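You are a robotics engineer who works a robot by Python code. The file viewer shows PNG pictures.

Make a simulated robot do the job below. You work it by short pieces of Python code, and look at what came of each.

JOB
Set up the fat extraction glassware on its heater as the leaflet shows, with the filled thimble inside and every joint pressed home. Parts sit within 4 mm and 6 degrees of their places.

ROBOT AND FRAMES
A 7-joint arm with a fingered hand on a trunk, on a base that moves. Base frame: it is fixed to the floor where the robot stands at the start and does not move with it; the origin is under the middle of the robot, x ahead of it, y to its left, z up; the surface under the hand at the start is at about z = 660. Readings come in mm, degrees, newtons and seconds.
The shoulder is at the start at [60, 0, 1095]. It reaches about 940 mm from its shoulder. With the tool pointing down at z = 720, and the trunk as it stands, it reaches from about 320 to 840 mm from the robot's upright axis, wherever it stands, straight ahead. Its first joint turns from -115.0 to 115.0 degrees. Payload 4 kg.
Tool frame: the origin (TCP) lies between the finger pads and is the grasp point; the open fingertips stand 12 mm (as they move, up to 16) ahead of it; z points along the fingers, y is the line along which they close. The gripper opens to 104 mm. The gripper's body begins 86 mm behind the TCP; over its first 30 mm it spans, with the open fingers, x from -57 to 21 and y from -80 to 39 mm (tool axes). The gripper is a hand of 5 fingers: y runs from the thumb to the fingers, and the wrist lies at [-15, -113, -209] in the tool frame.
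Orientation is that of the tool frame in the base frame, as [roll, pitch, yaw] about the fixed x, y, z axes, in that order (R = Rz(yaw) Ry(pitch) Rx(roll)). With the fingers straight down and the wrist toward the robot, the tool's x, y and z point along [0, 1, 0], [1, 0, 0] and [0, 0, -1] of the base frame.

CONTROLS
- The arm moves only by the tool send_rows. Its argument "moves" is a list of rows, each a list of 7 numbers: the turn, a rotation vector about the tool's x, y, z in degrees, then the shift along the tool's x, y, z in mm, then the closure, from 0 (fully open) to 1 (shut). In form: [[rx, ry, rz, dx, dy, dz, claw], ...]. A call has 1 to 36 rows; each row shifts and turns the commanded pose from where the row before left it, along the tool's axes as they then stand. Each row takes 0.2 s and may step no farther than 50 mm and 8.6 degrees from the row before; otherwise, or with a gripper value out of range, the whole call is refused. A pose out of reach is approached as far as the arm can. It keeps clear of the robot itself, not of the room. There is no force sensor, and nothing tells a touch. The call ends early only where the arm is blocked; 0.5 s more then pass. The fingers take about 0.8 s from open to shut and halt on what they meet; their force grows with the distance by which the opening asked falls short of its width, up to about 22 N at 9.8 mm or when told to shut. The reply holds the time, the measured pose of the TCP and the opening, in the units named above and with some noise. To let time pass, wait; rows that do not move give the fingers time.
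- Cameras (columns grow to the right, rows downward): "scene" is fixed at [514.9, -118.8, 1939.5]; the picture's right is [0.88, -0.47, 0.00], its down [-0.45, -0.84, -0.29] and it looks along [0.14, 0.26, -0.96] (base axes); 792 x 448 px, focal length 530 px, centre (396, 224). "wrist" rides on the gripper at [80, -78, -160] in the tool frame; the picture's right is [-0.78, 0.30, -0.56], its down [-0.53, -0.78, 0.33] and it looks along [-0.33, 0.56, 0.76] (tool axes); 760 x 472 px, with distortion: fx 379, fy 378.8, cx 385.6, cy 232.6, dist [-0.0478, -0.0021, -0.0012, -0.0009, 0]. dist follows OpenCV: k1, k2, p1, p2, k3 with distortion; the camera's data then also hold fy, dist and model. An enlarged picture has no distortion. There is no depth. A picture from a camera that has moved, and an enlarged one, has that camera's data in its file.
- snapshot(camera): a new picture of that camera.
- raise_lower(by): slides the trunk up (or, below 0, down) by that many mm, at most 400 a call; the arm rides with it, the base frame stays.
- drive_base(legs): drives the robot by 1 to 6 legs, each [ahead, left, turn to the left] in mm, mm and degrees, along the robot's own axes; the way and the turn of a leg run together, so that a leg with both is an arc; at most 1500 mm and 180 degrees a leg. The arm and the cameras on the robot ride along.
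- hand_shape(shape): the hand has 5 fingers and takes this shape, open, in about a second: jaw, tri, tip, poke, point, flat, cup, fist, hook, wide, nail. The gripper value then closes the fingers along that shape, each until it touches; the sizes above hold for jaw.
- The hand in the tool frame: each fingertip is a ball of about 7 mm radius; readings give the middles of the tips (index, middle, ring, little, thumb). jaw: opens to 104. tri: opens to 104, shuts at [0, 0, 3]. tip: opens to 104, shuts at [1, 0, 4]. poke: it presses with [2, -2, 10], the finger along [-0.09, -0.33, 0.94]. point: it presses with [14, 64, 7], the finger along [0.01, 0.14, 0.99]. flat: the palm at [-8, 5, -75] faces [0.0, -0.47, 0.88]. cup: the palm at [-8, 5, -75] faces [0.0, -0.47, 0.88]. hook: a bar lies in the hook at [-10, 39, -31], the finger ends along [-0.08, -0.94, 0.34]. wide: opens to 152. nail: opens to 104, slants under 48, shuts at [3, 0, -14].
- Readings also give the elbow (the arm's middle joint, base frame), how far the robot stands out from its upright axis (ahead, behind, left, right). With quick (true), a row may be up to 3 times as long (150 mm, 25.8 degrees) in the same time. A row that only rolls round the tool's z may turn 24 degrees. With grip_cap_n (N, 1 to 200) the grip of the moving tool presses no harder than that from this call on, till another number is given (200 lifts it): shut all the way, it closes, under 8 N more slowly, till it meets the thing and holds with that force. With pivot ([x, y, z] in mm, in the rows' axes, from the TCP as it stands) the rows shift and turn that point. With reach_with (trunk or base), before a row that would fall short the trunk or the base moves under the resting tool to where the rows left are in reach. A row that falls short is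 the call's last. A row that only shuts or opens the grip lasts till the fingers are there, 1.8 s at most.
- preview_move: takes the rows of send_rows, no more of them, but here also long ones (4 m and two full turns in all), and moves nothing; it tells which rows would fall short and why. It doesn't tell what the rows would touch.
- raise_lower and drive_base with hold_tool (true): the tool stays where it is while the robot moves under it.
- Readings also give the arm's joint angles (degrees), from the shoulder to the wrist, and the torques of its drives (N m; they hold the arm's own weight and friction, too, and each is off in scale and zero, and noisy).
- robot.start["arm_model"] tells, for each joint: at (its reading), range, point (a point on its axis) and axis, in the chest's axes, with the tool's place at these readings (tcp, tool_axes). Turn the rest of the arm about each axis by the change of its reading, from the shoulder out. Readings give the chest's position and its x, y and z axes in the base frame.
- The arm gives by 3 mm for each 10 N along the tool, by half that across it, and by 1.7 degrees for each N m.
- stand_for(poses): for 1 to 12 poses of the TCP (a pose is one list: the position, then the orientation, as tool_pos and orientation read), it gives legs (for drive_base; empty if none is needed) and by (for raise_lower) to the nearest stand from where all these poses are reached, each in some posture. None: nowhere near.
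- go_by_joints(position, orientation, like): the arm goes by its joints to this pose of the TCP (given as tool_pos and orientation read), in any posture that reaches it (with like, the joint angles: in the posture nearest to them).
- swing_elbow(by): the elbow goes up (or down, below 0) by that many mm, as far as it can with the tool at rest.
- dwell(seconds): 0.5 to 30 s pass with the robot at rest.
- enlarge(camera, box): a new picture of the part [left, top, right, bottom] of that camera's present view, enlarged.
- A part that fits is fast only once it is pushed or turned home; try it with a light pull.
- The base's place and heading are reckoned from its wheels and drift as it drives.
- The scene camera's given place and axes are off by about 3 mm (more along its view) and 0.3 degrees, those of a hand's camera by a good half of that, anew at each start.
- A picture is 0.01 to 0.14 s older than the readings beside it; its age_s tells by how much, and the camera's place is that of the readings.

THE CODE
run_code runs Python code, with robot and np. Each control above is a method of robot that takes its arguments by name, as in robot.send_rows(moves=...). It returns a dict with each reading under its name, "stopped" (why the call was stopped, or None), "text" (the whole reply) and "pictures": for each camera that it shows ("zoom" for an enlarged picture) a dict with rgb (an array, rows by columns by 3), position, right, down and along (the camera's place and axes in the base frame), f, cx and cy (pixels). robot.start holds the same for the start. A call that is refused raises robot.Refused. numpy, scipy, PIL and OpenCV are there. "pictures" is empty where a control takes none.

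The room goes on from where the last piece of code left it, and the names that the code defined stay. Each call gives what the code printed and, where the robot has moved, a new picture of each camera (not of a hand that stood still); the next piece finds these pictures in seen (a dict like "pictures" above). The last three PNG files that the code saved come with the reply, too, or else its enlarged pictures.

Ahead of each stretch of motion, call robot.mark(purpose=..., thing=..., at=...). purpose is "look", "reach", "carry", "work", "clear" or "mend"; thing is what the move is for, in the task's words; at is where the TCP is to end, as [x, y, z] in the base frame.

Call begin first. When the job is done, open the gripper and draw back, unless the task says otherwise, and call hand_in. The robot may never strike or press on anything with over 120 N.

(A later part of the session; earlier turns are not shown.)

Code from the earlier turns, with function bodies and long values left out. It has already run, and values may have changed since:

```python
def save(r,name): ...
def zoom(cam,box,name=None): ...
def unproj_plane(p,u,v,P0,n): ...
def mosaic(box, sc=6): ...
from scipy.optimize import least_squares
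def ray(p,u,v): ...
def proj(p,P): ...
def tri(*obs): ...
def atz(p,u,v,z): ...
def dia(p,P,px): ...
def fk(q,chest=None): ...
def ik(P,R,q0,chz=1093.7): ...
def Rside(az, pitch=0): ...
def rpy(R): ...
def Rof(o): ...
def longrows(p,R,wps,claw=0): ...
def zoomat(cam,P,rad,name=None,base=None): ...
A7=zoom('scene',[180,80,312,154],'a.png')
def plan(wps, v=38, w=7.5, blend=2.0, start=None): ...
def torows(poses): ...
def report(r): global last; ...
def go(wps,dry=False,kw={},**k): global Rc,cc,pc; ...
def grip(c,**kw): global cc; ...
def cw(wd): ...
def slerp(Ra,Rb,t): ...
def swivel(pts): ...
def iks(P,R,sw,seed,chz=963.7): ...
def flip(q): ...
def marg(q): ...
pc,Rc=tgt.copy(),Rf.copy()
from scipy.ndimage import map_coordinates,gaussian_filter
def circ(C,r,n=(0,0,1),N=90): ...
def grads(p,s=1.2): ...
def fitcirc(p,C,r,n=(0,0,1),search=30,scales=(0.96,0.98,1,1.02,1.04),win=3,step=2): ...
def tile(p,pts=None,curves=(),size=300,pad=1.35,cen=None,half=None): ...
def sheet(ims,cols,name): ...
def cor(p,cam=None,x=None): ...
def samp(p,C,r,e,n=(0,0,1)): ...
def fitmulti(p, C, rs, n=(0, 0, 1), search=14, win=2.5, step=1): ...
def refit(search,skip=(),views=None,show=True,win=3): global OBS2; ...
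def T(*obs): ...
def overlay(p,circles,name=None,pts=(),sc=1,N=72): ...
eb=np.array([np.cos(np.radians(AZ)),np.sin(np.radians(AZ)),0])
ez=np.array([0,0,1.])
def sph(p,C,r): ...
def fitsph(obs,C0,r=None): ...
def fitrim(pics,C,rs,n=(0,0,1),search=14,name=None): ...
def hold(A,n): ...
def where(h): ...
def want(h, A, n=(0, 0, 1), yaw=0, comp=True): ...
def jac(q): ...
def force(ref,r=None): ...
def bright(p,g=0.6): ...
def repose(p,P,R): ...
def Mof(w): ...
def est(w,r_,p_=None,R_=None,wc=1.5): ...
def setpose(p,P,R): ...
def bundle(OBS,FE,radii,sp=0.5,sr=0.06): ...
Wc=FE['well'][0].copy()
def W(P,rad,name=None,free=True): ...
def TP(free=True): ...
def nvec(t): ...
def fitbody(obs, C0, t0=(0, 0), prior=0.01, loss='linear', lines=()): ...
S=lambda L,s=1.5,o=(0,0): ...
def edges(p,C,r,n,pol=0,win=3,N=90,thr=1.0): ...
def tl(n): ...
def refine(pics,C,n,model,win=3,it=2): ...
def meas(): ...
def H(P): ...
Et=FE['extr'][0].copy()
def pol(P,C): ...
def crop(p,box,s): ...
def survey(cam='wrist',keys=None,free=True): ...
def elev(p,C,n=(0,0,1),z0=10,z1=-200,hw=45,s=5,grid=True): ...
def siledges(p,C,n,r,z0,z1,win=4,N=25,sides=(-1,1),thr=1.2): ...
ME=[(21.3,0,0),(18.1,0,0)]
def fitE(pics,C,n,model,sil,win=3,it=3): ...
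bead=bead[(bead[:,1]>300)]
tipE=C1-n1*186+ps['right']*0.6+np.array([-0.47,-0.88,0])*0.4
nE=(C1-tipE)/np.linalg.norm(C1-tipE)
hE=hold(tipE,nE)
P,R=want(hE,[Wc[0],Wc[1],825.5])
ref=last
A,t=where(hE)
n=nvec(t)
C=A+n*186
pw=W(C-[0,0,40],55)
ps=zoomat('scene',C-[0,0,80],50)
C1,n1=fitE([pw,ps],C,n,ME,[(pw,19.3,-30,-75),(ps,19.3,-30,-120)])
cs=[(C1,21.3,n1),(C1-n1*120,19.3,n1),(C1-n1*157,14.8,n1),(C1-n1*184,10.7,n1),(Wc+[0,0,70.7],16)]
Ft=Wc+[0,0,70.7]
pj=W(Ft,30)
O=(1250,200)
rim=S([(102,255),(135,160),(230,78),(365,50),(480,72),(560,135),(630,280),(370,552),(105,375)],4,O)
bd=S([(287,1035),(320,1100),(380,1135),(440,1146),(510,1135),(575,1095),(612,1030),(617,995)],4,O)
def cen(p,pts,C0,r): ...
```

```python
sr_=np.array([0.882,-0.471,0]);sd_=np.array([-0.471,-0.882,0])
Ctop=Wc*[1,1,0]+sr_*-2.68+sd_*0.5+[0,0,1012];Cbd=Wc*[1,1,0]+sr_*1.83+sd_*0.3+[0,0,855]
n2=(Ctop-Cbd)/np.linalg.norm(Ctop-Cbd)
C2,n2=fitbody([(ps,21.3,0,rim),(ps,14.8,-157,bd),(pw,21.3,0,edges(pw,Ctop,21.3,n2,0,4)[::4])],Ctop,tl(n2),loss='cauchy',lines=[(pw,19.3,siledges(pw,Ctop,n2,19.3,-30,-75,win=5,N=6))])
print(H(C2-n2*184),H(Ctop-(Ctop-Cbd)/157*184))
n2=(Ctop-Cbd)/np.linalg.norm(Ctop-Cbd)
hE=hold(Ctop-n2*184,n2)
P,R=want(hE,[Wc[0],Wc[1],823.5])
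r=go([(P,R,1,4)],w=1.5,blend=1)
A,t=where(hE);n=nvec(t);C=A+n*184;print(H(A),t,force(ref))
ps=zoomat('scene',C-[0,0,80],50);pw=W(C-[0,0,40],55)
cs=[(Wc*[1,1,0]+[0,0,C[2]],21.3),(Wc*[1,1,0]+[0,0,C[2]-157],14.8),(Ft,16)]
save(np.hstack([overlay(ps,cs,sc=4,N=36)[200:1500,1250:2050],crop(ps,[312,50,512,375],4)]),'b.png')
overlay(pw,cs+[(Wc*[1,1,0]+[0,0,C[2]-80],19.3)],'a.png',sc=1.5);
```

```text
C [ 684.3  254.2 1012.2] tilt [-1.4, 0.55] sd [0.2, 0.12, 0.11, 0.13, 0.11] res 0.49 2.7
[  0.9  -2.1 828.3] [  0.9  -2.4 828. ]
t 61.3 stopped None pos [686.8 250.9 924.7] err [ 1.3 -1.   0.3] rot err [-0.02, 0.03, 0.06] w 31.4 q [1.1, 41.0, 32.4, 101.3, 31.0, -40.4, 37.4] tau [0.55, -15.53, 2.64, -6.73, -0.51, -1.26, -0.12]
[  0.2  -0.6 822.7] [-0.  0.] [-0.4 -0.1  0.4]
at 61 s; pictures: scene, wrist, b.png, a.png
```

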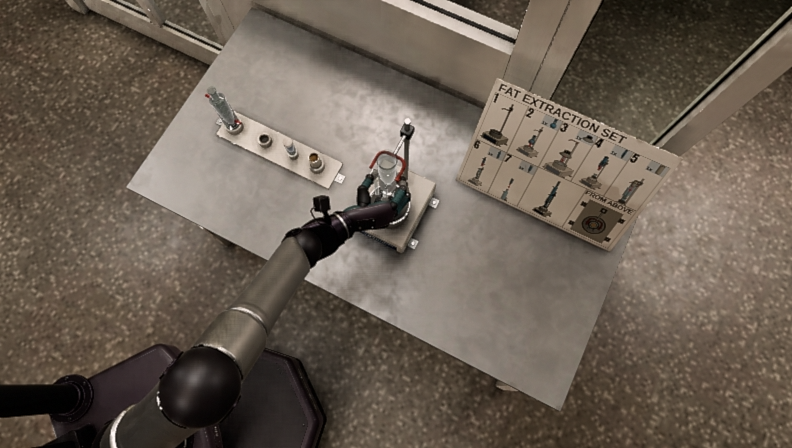

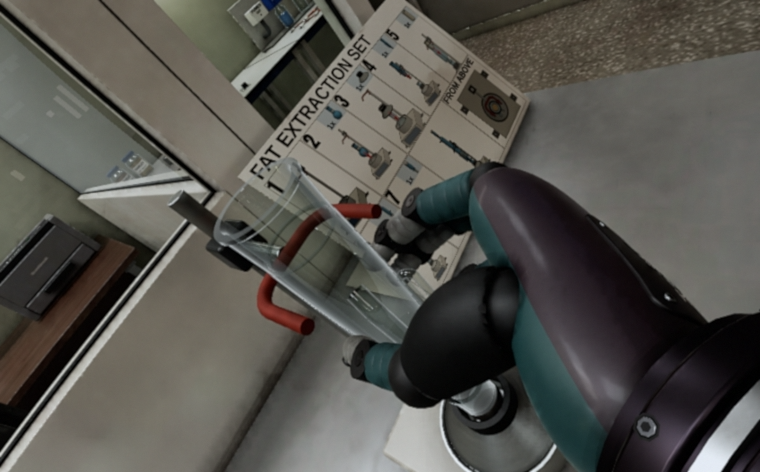

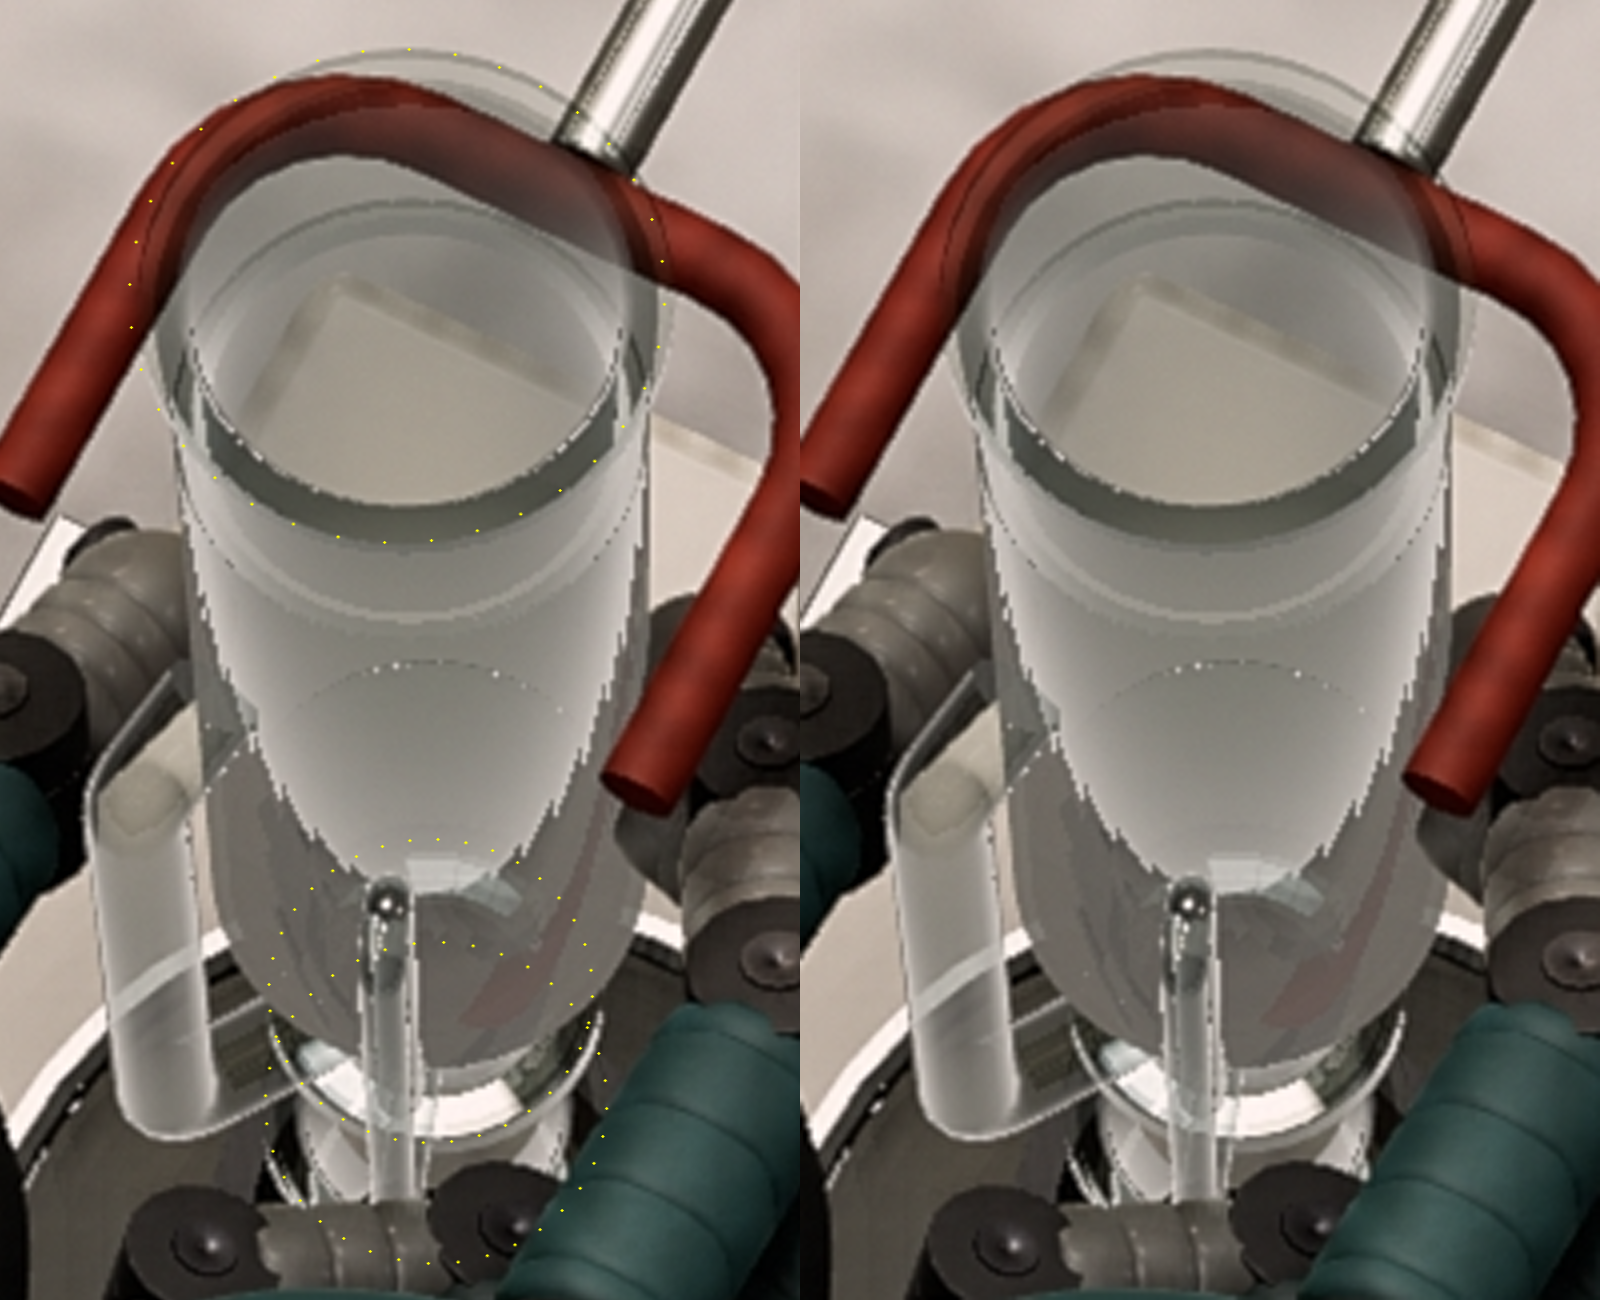

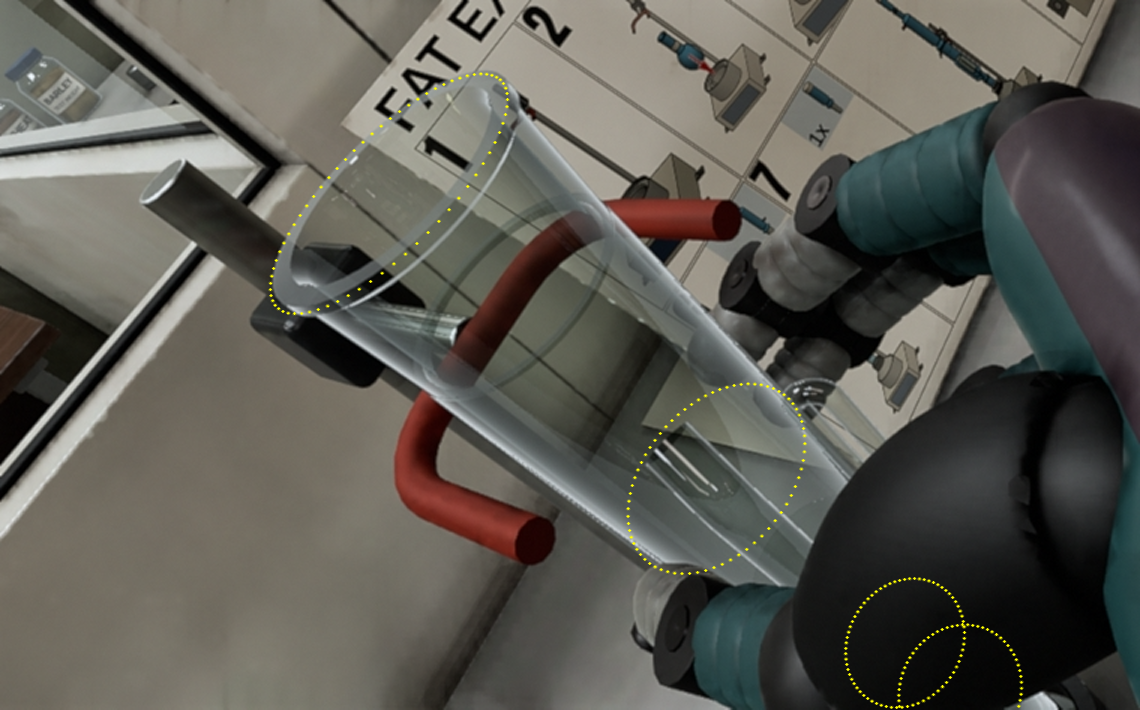

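```python
u=S([(388,905)],4,O)[0];X=atz(cor(ps),*u,C[2]-67.3);print('thin',pol(X,Wc+sr_*0.35))
print('rack thin',pol(atz(cor(A7),433,310,Et[2]-67.3),Et))
ref=last
r=go([(pc+[-0.1,0.2,-22],None,1,6)],blend=1.5)
FREE=False
A,t=where(hE);print(H(A),t,force(ref),r['fingertips'])
C=A+ez*184
ps=zoomat('scene',C-[0,0,80],50);pw=W(C-[0,0,40],55,free=False)
cs=[(Wc*[1,1,0]+[0,0,C[2]],21.3),(Wc*[1,1,0]+[0,0,C[2]-157],14.8),(Ft,16)]
save(np.hstack([overlay(ps,cs,sc=4,N=36)[200:1500,1250:2050],crop(ps,[312,50,512,375],4)]),'b.png')
overlay(bright(W(Ft,30,free=False),.8),[(Ft,16),(Wc+[0,0,37.5],22.9),cs[1]],'a.png',N=48);
```

```text
thin (26.2, 202.2, 939.4)
rack thin (27.3, 201.8, 784.2)
t 62.7 stopped None pos [685.  252.3 903.1] err [-0.4  0.2  0.7] rot err [-0.07, -0.02, 0.07] w 31.4 q [1.7, 44.0, 33.4, 101.6, 28.6, -43.2, 38.1] tau [0.63, -15.55, 3.04, -5.85, -0.68, -1.38, -0.08]
[ -0.8   1.  801.4] [-0.1  0.1] [ 3.7  1.1 -1.5] [[8.3, 23.2, 3.4], [-8.0, 22.4, 4.5], [-24.7, -4.6, -66.1], [-37.2, -5.5, -69.6], [-0.2, -26.2, 3.5]]
at 63 s; pictures: scene, wrist, b.png, a.png
```

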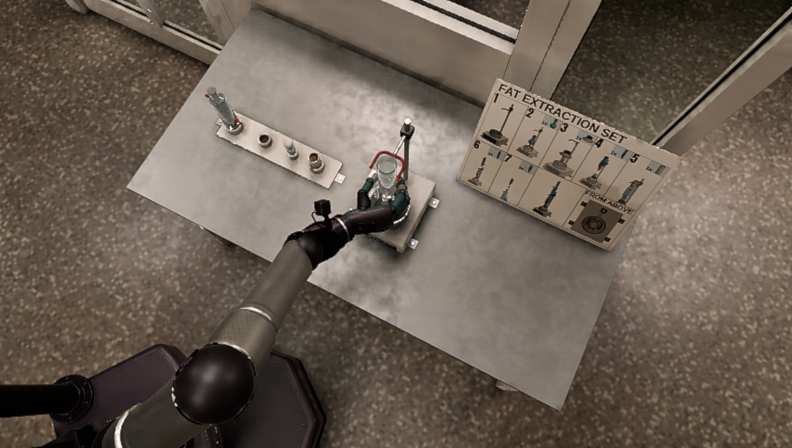

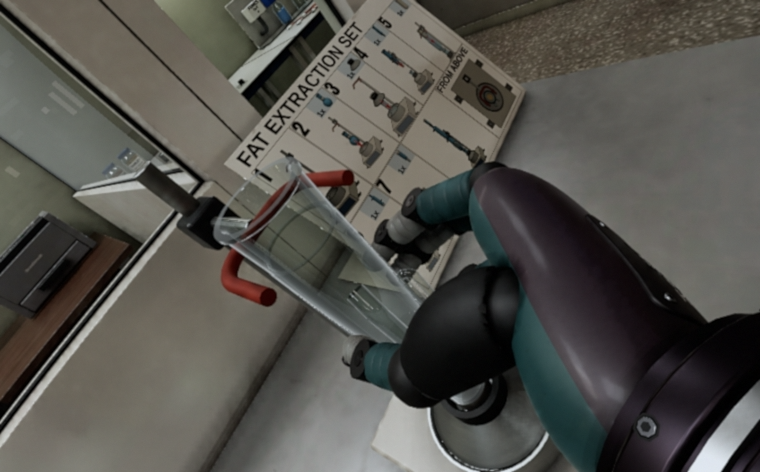

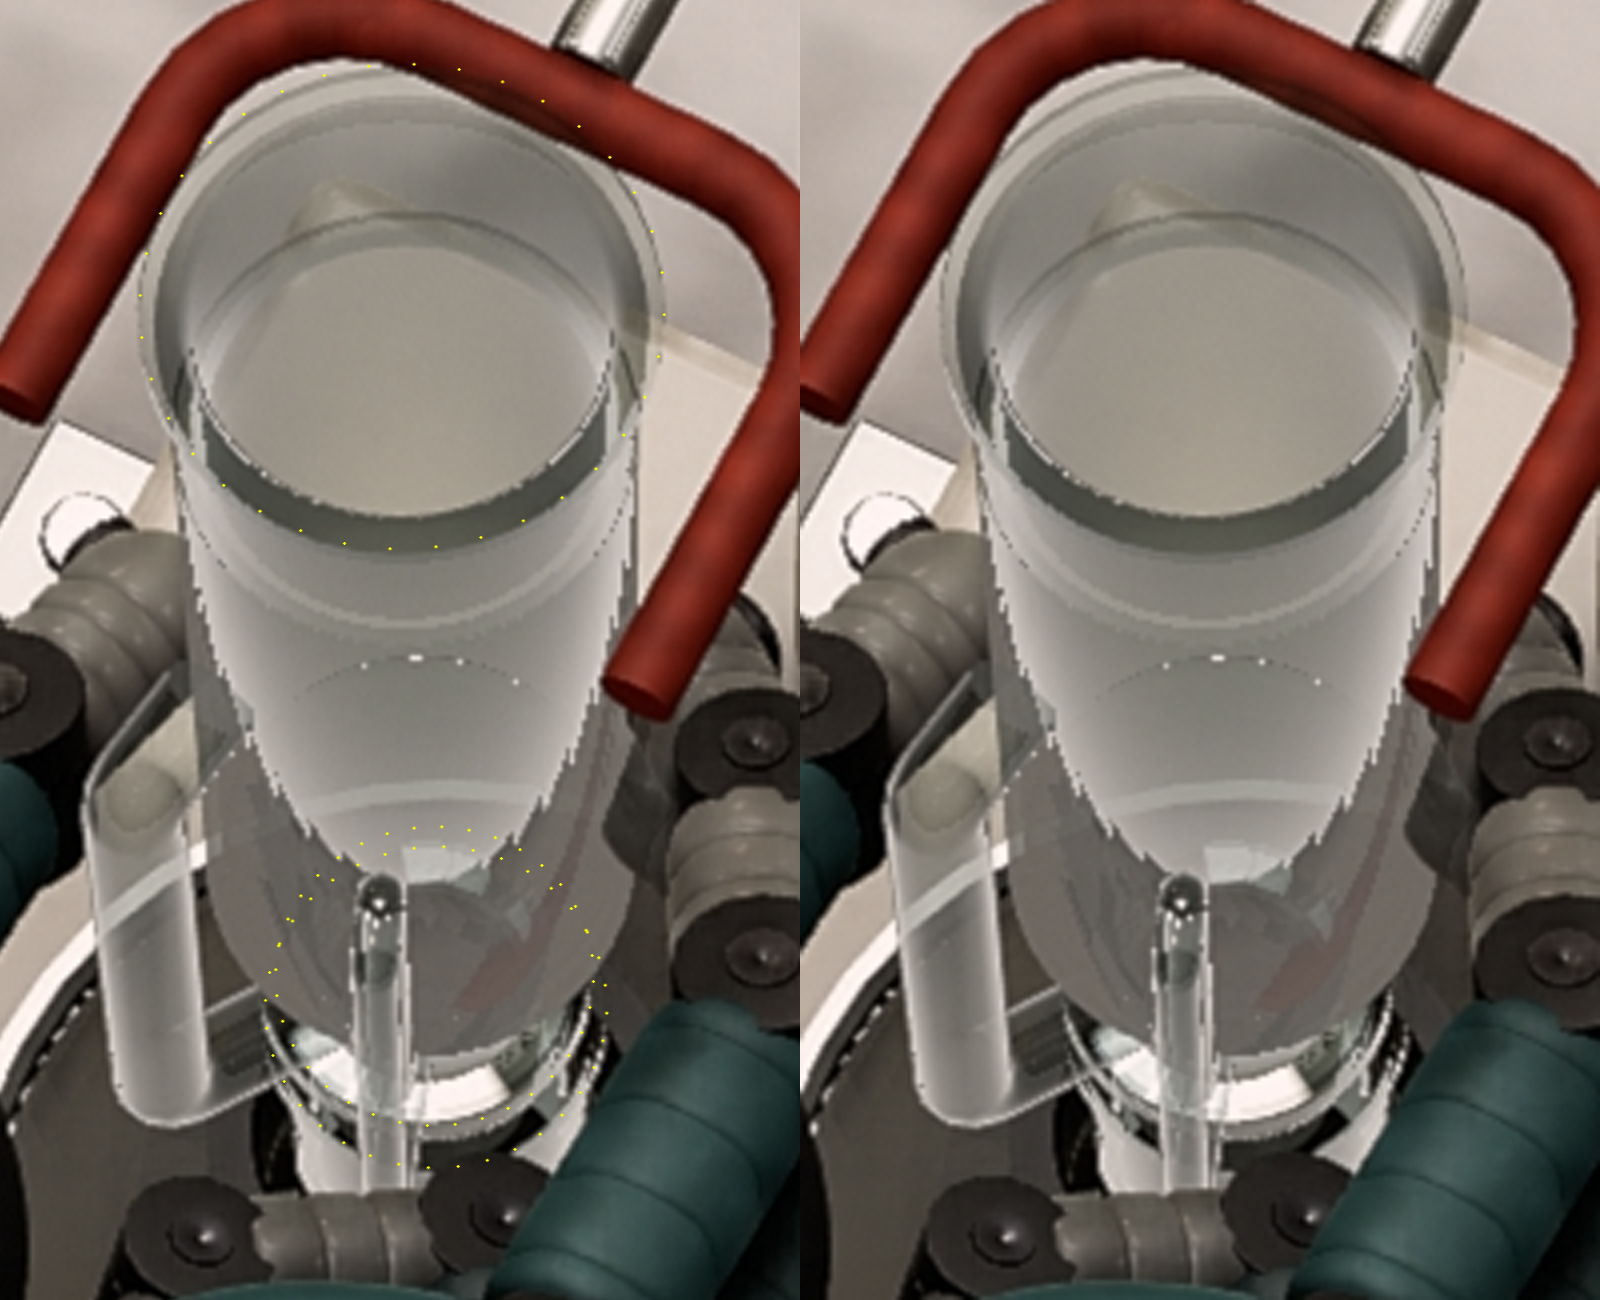

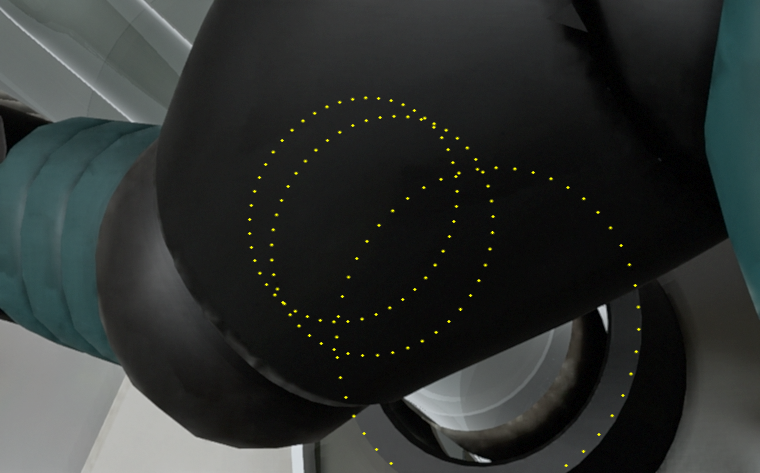

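```python
robot.mark(purpose='work',thing='extractor',at=list(map(float,pc-[0,0,6])))
ref=last
def rimz(C,r=21.3,ri=18.1):
    global pw,ps
    ps=zoomat('scene',C-[0,0,80],50);pw=W(C-[0,0,10],35,free=False)
    return fitrim([pw,ps],C,[(r,0),(ri,0)],search=16,name='a.png')
r=go([(pc+[0,0,-11],None,1,4)],blend=1)
A,t=where(hE);print(H(A),t,force(ref),r['fingertips']);print(rimz(A+ez*184))
r=go([(pc+[0,0,-7],None,1,4)],blend=1)
A,t=where(hE);print(H(A),t,force(ref),r['fingertips']);print(rimz(A+ez*185))
cs=[(Wc*[1,1,0]+[0,0,980],21.3),(Wc*[1,1,0]+[0,0,823],14.8),(Ft,16)]
save(np.hstack([overlay(ps,cs,sc=4,N=36)[200:1500,1250:2050],crop(ps,[312,50,512,375],4)]),'b.png')
```

```text
t 63.7 stopped None pos [685.6 251.2 897. ] err [ 0.2 -0.9  5.6] rot err [-0.06, -0.58, 0.14] w 31.4 q [1.8, 45.4, 33.3, 101.5, 27.1, -44.3, 38.9] tau [0.41, -11.36, 1.8, -3.05, -0.09, 0.15, -0.26]
[ -0.5  -1.  795.1] [-0.5  0.1] [-1.1 -1.1  8. ] [[8.3, 23.2, 3.4], [-8.0, 22.4, 4.5], [-24.7, -4.6, -66.1], [-37.2, -5.5, -69.6], [0.8, -26.1, 2.9]]
(array([687.5, 252.9, 980.3]), np.float64(0.719594939814904))
t 64.5 stopped None pos [686.1 251.  894.8] err [ 0.7 -1.1 10.4] rot err [-0.04, -0.98, 0.09] w 31.4 q [1.8, 46.0, 33.3, 101.4, 26.1, -45.2, 39.4] tau [0.84, -6.57, 0.1, 0.14, 0.72, 1.82, -0.49]
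[  0.9  -1.6 792.8] [-1.  0.] [-2.2 -1.5 17.2] [[9.9, 23.2, 4.0], [-7.9, 23.2, 2.9], [-24.7, -4.6, -66.1], [-37.2, -5.5, -69.6], [2.8, -25.9, 3.2]]
(array([687.9, 253. , 979.5]), np.float64(0.9110153247985393))
at 64 s; pictures: scene, wrist, a.png, b.png
```

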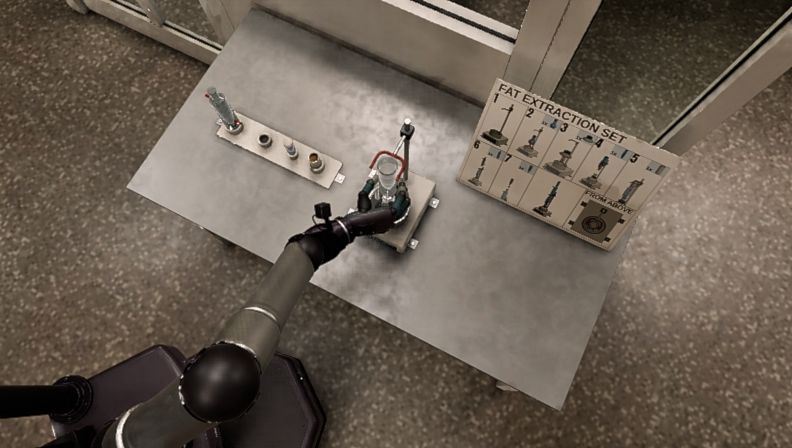

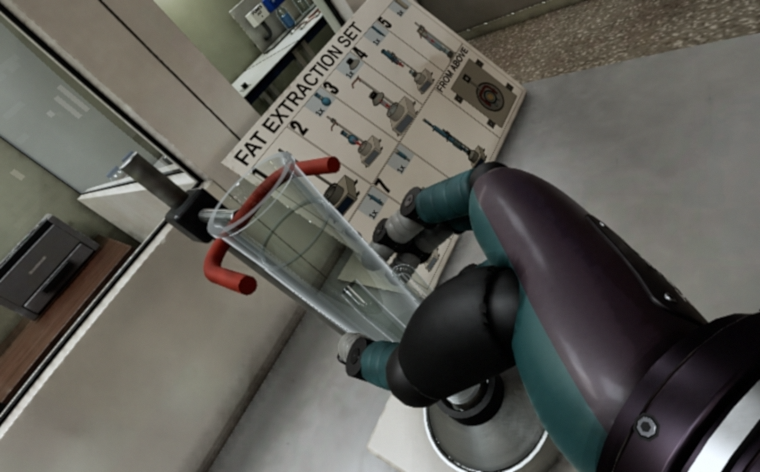

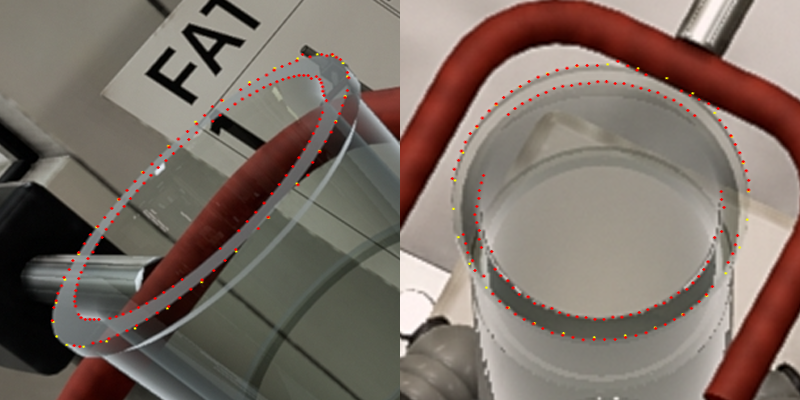

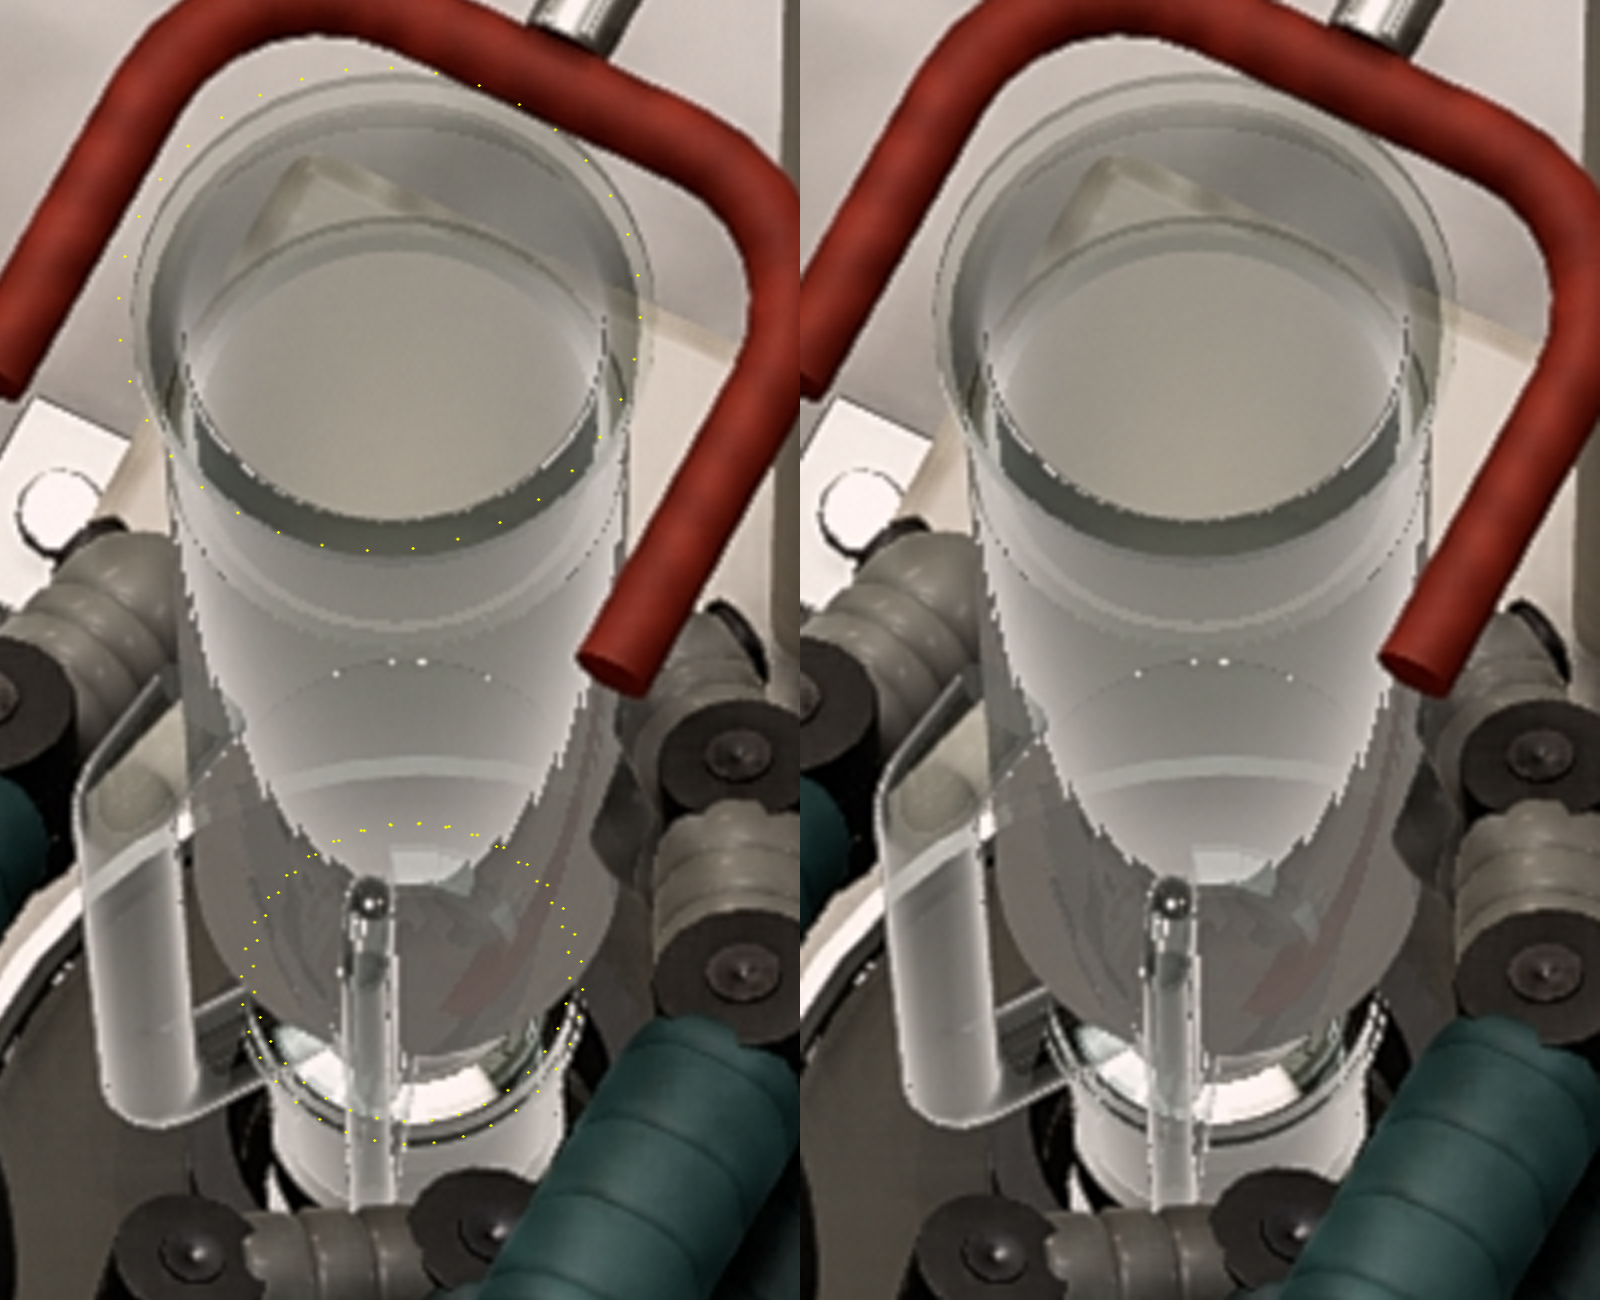

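```python
box=[323+0,128+30,455+0,202+30]
def sz(): return zoom('scene',[323,150,455,224])
s0=sz();pdown=pc.copy()
r=go([(pc+[0,0,16],None,1,6)],blend=1)
A,t=where(hE);print(H(A),t,force(ref),r['fingertips']);s1=sz()
print(rimz(np.array([Wc[0],Wc[1],981])))
def cmp(L,box=[320,20,480,360],s=3): save(np.hstack([crop(p,box,s) for p in L]),'b.png')
cmp([s0,s1])
```

```text
t 65.7 stopped None pos [686.3 251.7 900.3] err [ 0.9 -0.4 -0.1] rot err [-0.05, 0.0, -0.03] w 31.3 q [1.7, 44.4, 33.3, 101.5, 28.2, -43.3, 38.3] tau [0.48, -16.5, 2.9, -5.89, -0.54, -1.28, -0.06]
[ -0.4  -0.9 798.5] [-0.   0.1] [ 0.7  0.4 -0.1] [[8.4, 23.2, 3.6], [-8.1, 23.2, 3.9], [-24.7, -4.6, -66.1], [-37.2, -5.5, -69.6], [-0.6, -25.7, 2.9]]
(array([687.8, 253.5, 982.4]), np.float64(0.9262830660806205))
at 66 s; pictures: scene, wrist, a.png, b.png
```

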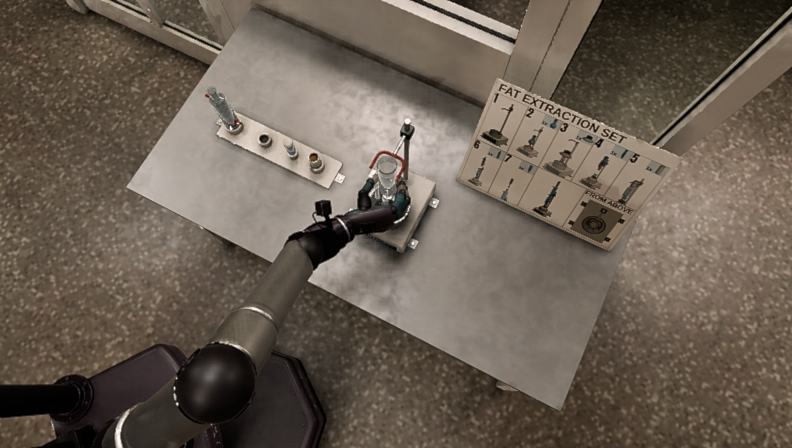

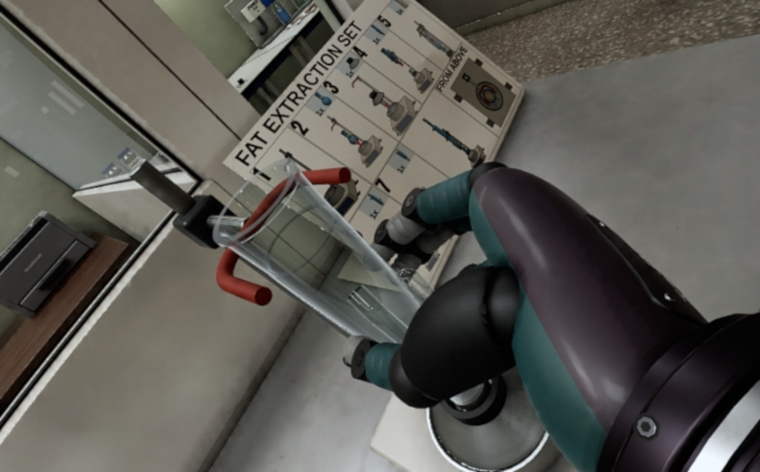

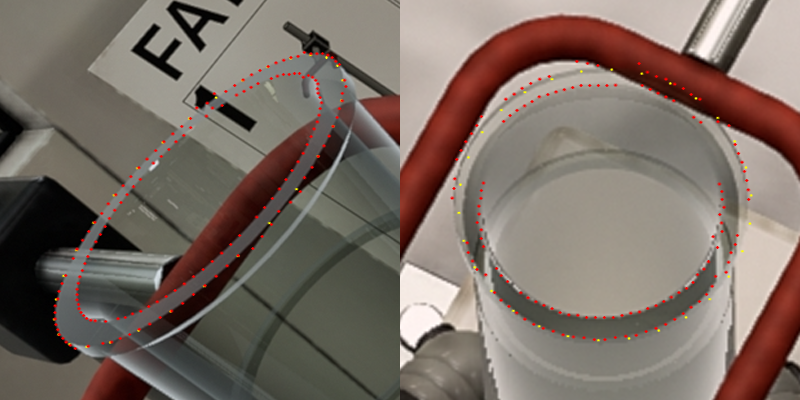

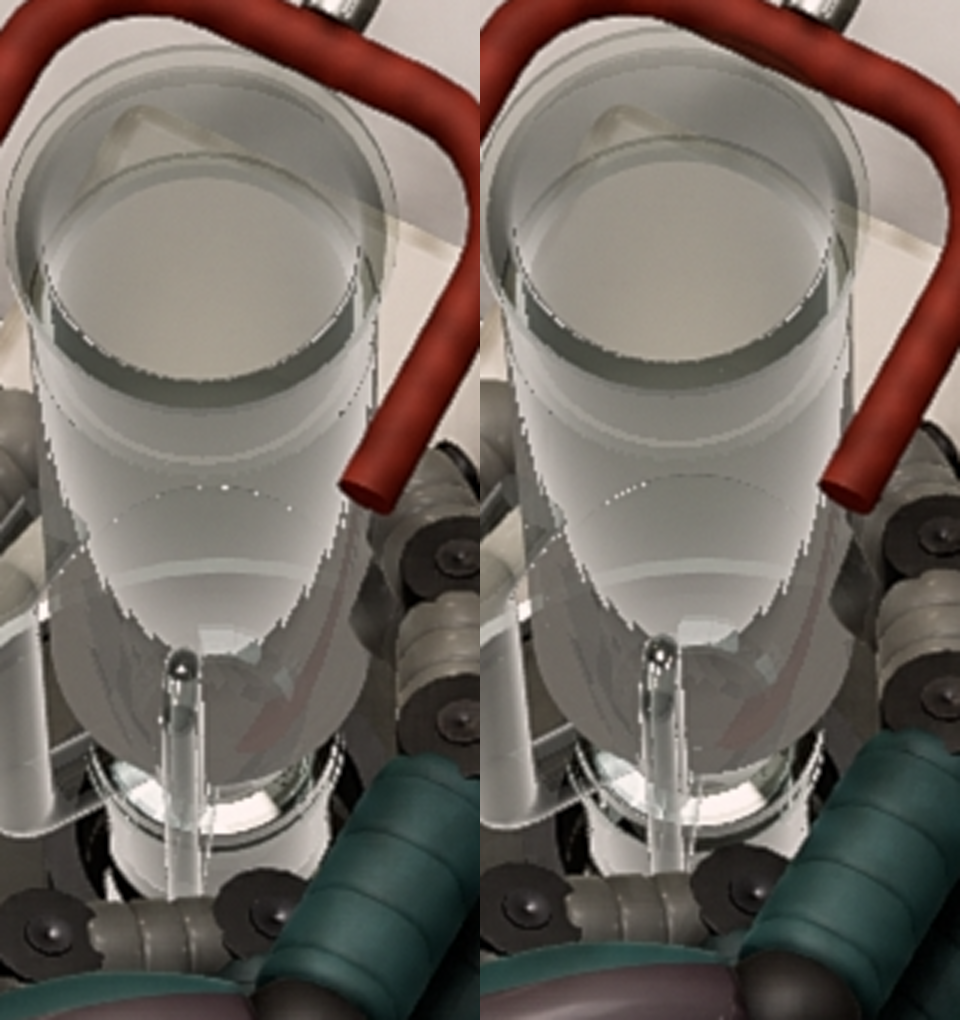

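```python
def prof(p): return p['rgb'][280:312,392:400].astype(float).mean((1,2))
r=go([(pdown+[0,0,10],None,1,6),(pdown+[-0.5,0.5,-3],None,1,4)],blend=1)
A,t=where(hE);print(H(A),t,force(ref),r['fingertips']);s2=sz()
r=go([(pdown+[-0.8,0.8,-10],None,1,3)],blend=1)
A,t=where(hE);print(H(A),t,force(ref),r['fingertips']);s3=sz()
print(rimz(np.array([Wc[0],Wc[1],979.5])))
cmp([s0,s1,s2,s3],box=[340,230,450,330],s=4)
```

```text
t 67.2 stopped None pos [685.3 251.6 893.5] err [ 0.4 -1.  12.1] rot err [-0.05, -1.29, 0.23] w 31.3 q [1.8, 46.4, 33.2, 101.5, 25.4, -45.6, 39.8] tau [0.74, -4.12, -0.78, 1.56, 1.03, 2.56, -0.69]
[  0.7  -1.  790.8] [-1.3 -0.1] [-3.  -1.9 21.5] [[9.3, 23.4, 4.0], [-6.7, 23.2, 2.9], [-24.7, -4.6, -66.1], [-37.2, -5.5, -69.6], [3.7, -26.2, 3.3]]
t 68.2 stopped None pos [685.6 250.5 887.9] err [ 1.  -2.4 13.5] rot err [0.21, -1.45, 0.12] w 31.9 q [1.7, 47.2, 33.2, 101.3, 24.7, -46.3, 40.3] tau [-0.01, -1.85, -1.4, 3.18, 1.26, 3.37, -0.84]
[  1.3  -1.  786. ] [-1.4 -0.2] [-2.8 -2.6 25.3] [[9.3, 23.4, 4.0], [-6.7, 23.2, 2.9], [-24.7, -4.6, -66.1], [-37.2, -5.5, -69.6], [7.5, -25.4, 2.2]]
(array([688.6, 254.8, 978.3]), np.float64(0.757685169026644))
at 68 s; pictures: scene, wrist, a.png, b.png
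```

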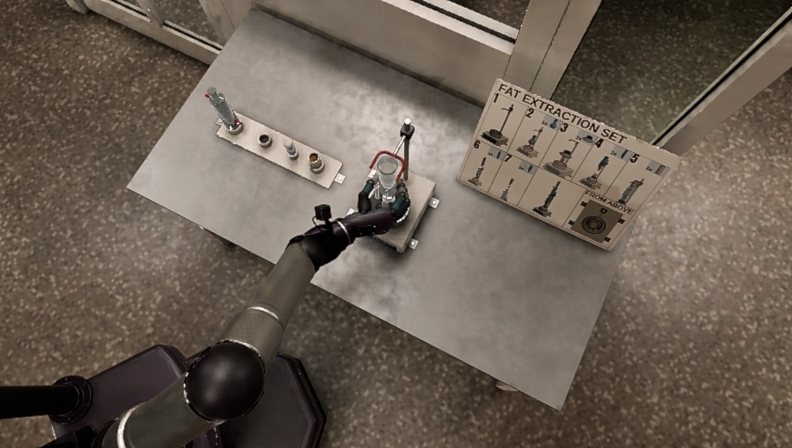

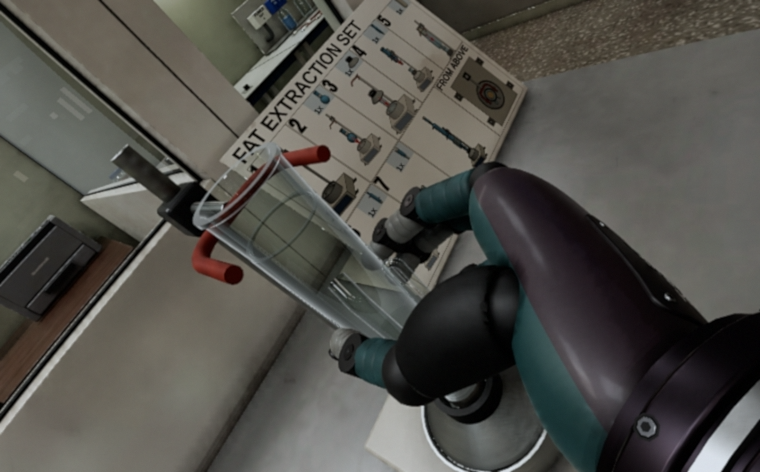

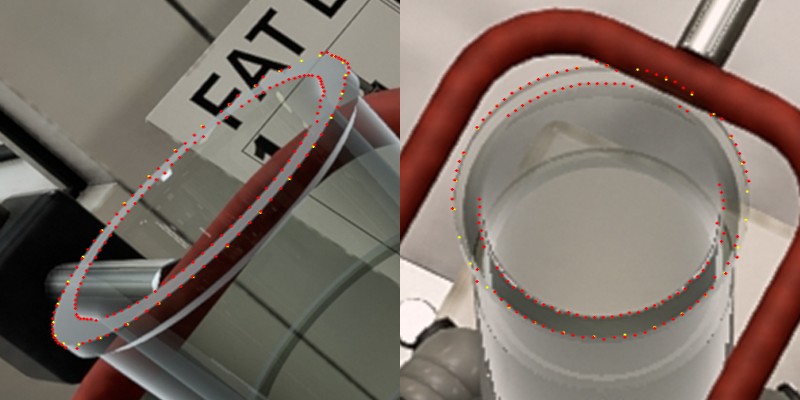

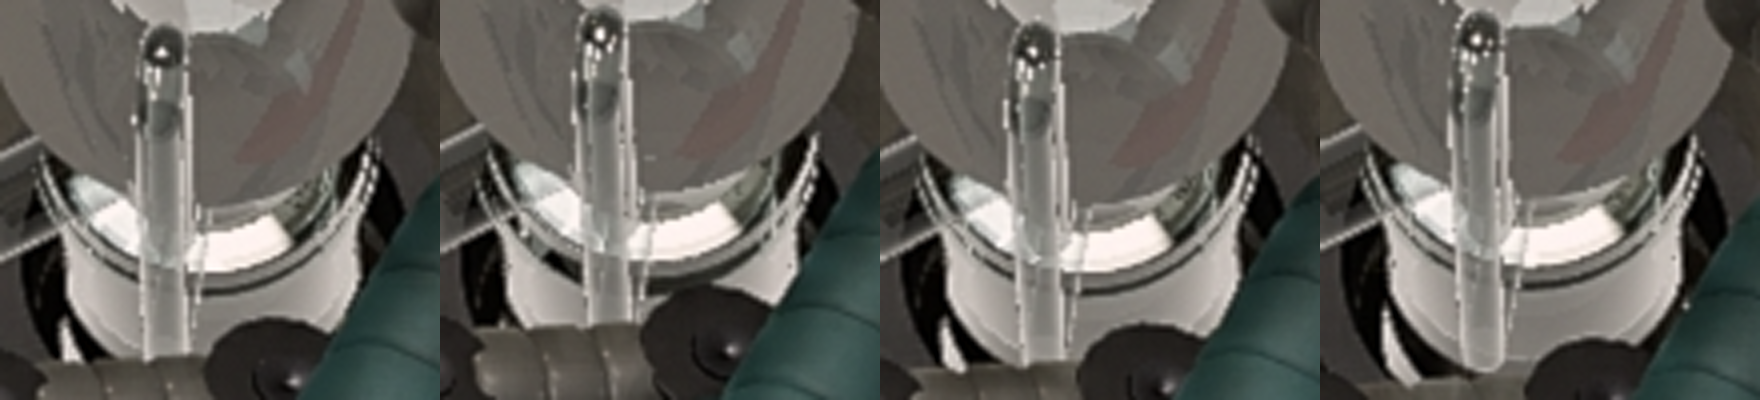

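```python
r=go([(pdown+[0,0,6],None,1,6)],blend=1)
A,t=where(hE);print(H(A),t,force(ref),r['fingertips']);s4=sz()
cmp([s0,s3,s4],box=[340,230,450,330],s=4)
print(rimz(np.array([Wc[0],Wc[1],979.5])))
```

```text
t 69.4 stopped None pos [685.2 252.2 891.6] err [-0.2  0.1  1.2] rot err [-0.08, -0.17, 0.09] w 32.2 q [1.6, 45.8, 33.1, 101.3, 26.9, -44.3, 39.0] tau [0.15, -14.89, 2.24, -4.36, -0.29, -0.62, -0.23]
[  0.3   0.3 790. ] [-0.2  0.1] [1.3 0.3 3.2] [[9.4, 23.2, 4.1], [-8.0, 23.0, 3.3], [-24.7, -4.6, -66.1], [-37.2, -5.5, -69.6], [4.9, -26.3, 2.7]]
(array([689. , 255.5, 980. ]), np.float64(1.0700201145187294))
at 69 s; pictures: scene, wrist, b.png, a.png
```

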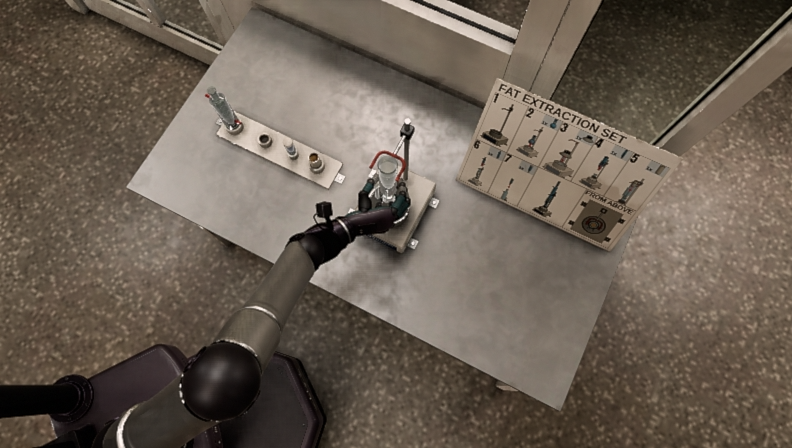

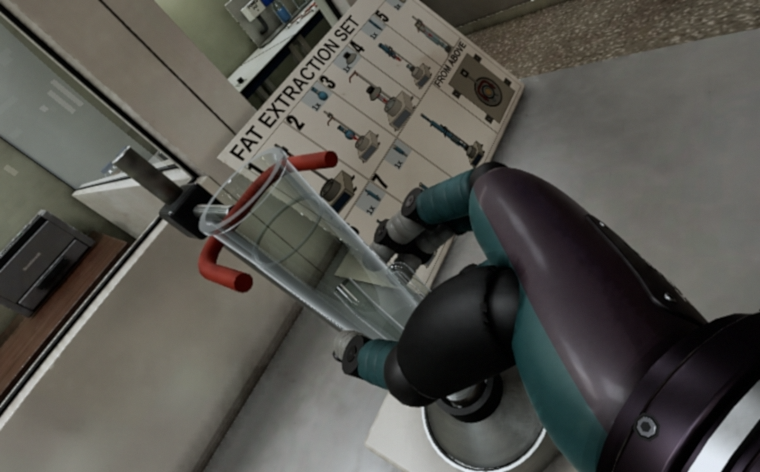

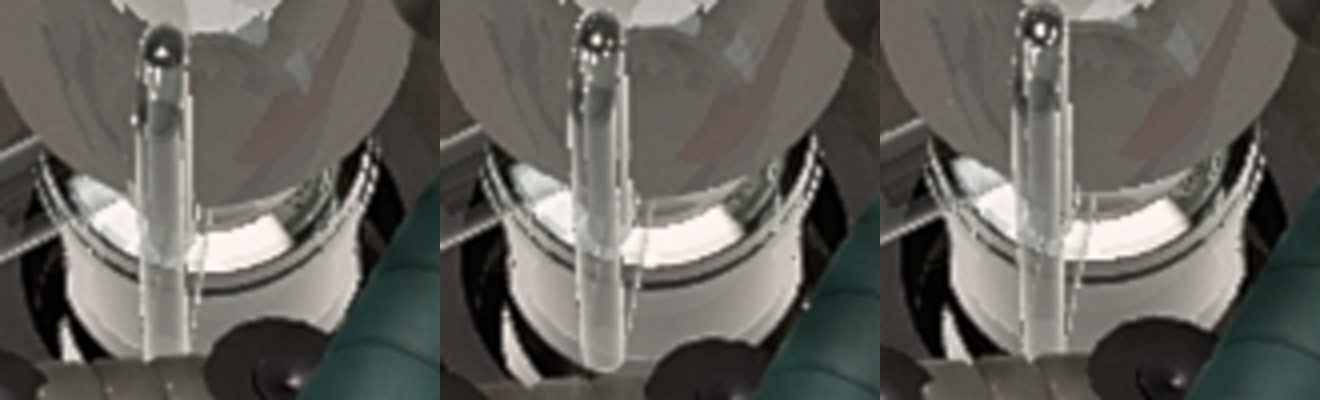

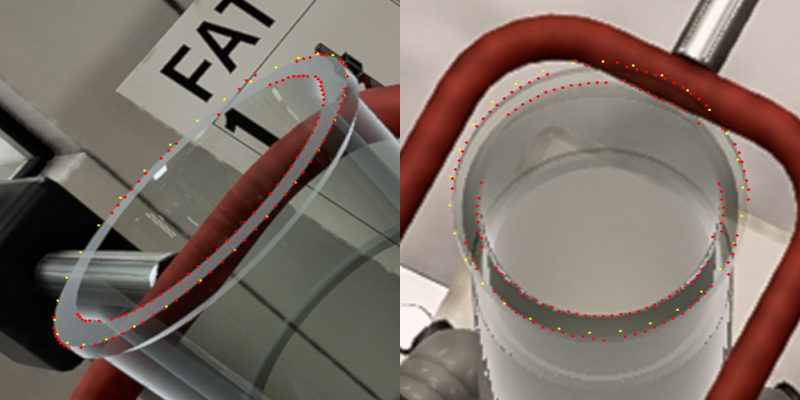

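```python
r=go([(pc+[-1.3,-1.1,3.5],None,1,3)],blend=0.6)
A,t=where(hE);print(H(A),t,force(ref),r['fingertips']);s5=sz()
print(rimz(np.array([Wc[0],Wc[1],979.5])))
r=go([(pc+[0,0,2.5],None,1,3)],blend=0.6)
A,t=where(hE);print(H(A),t,force(ref),r['fingertips']);s6=sz()
print(rimz(np.array([Wc[0],Wc[1],981])))
cmp([s0,s4,s5,s6],box=[340,230,450,330],s=4)
```

```text
t 70.4 stopped None pos [684.3 251.1 894.6] err [0.2 0.1 0.7] rot err [-0.04, 0.15, 0.15] w 31.8 q [1.8, 45.2, 33.2, 101.8, 27.2, -44.0, 39.1] tau [0.91, -16.52, 2.85, -5.99, -0.54, -1.35, -0.08]
[ -2.    0.5 791.7] [0.1 0. ] [ 0.5  0.6 -0.2] [[9.4, 23.2, 4.1], [-8.0, 23.0, 3.3], [-24.7, -4.6, -66.1], [-37.2, -5.5, -69.6], [4.9, -26.3, 2.7]]
(array([686.8, 253.6, 981. ]), np.float64(0.8494925640377639))
t 71.2 stopped None pos [685.4 249.9 895.9] err [ 1.3 -1.1 -0.5] rot err [-0.04, 0.15, 0.15] w 31.8 q [1.8, 45.0, 33.2, 101.7, 27.5, -43.8, 38.8] tau [0.75, -17.19, 2.88, -6.59, -0.59, -1.35, -0.05]
[ -1.3  -0.1 794.2] [0.1 0. ] [-0.7 -0.1 -0.4] [[9.4, 23.2, 4.1], [-8.0, 23.0, 3.3], [-24.7, -4.6, -66.1], [-37.2, -5.5, -69.6], [4.9, -26.3, 2.7]]
(array([688.4, 253.5, 982.4]), np.float64(1.5398087291805607))
at 71 s; pictures: scene, wrist, a.png, b.png
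```

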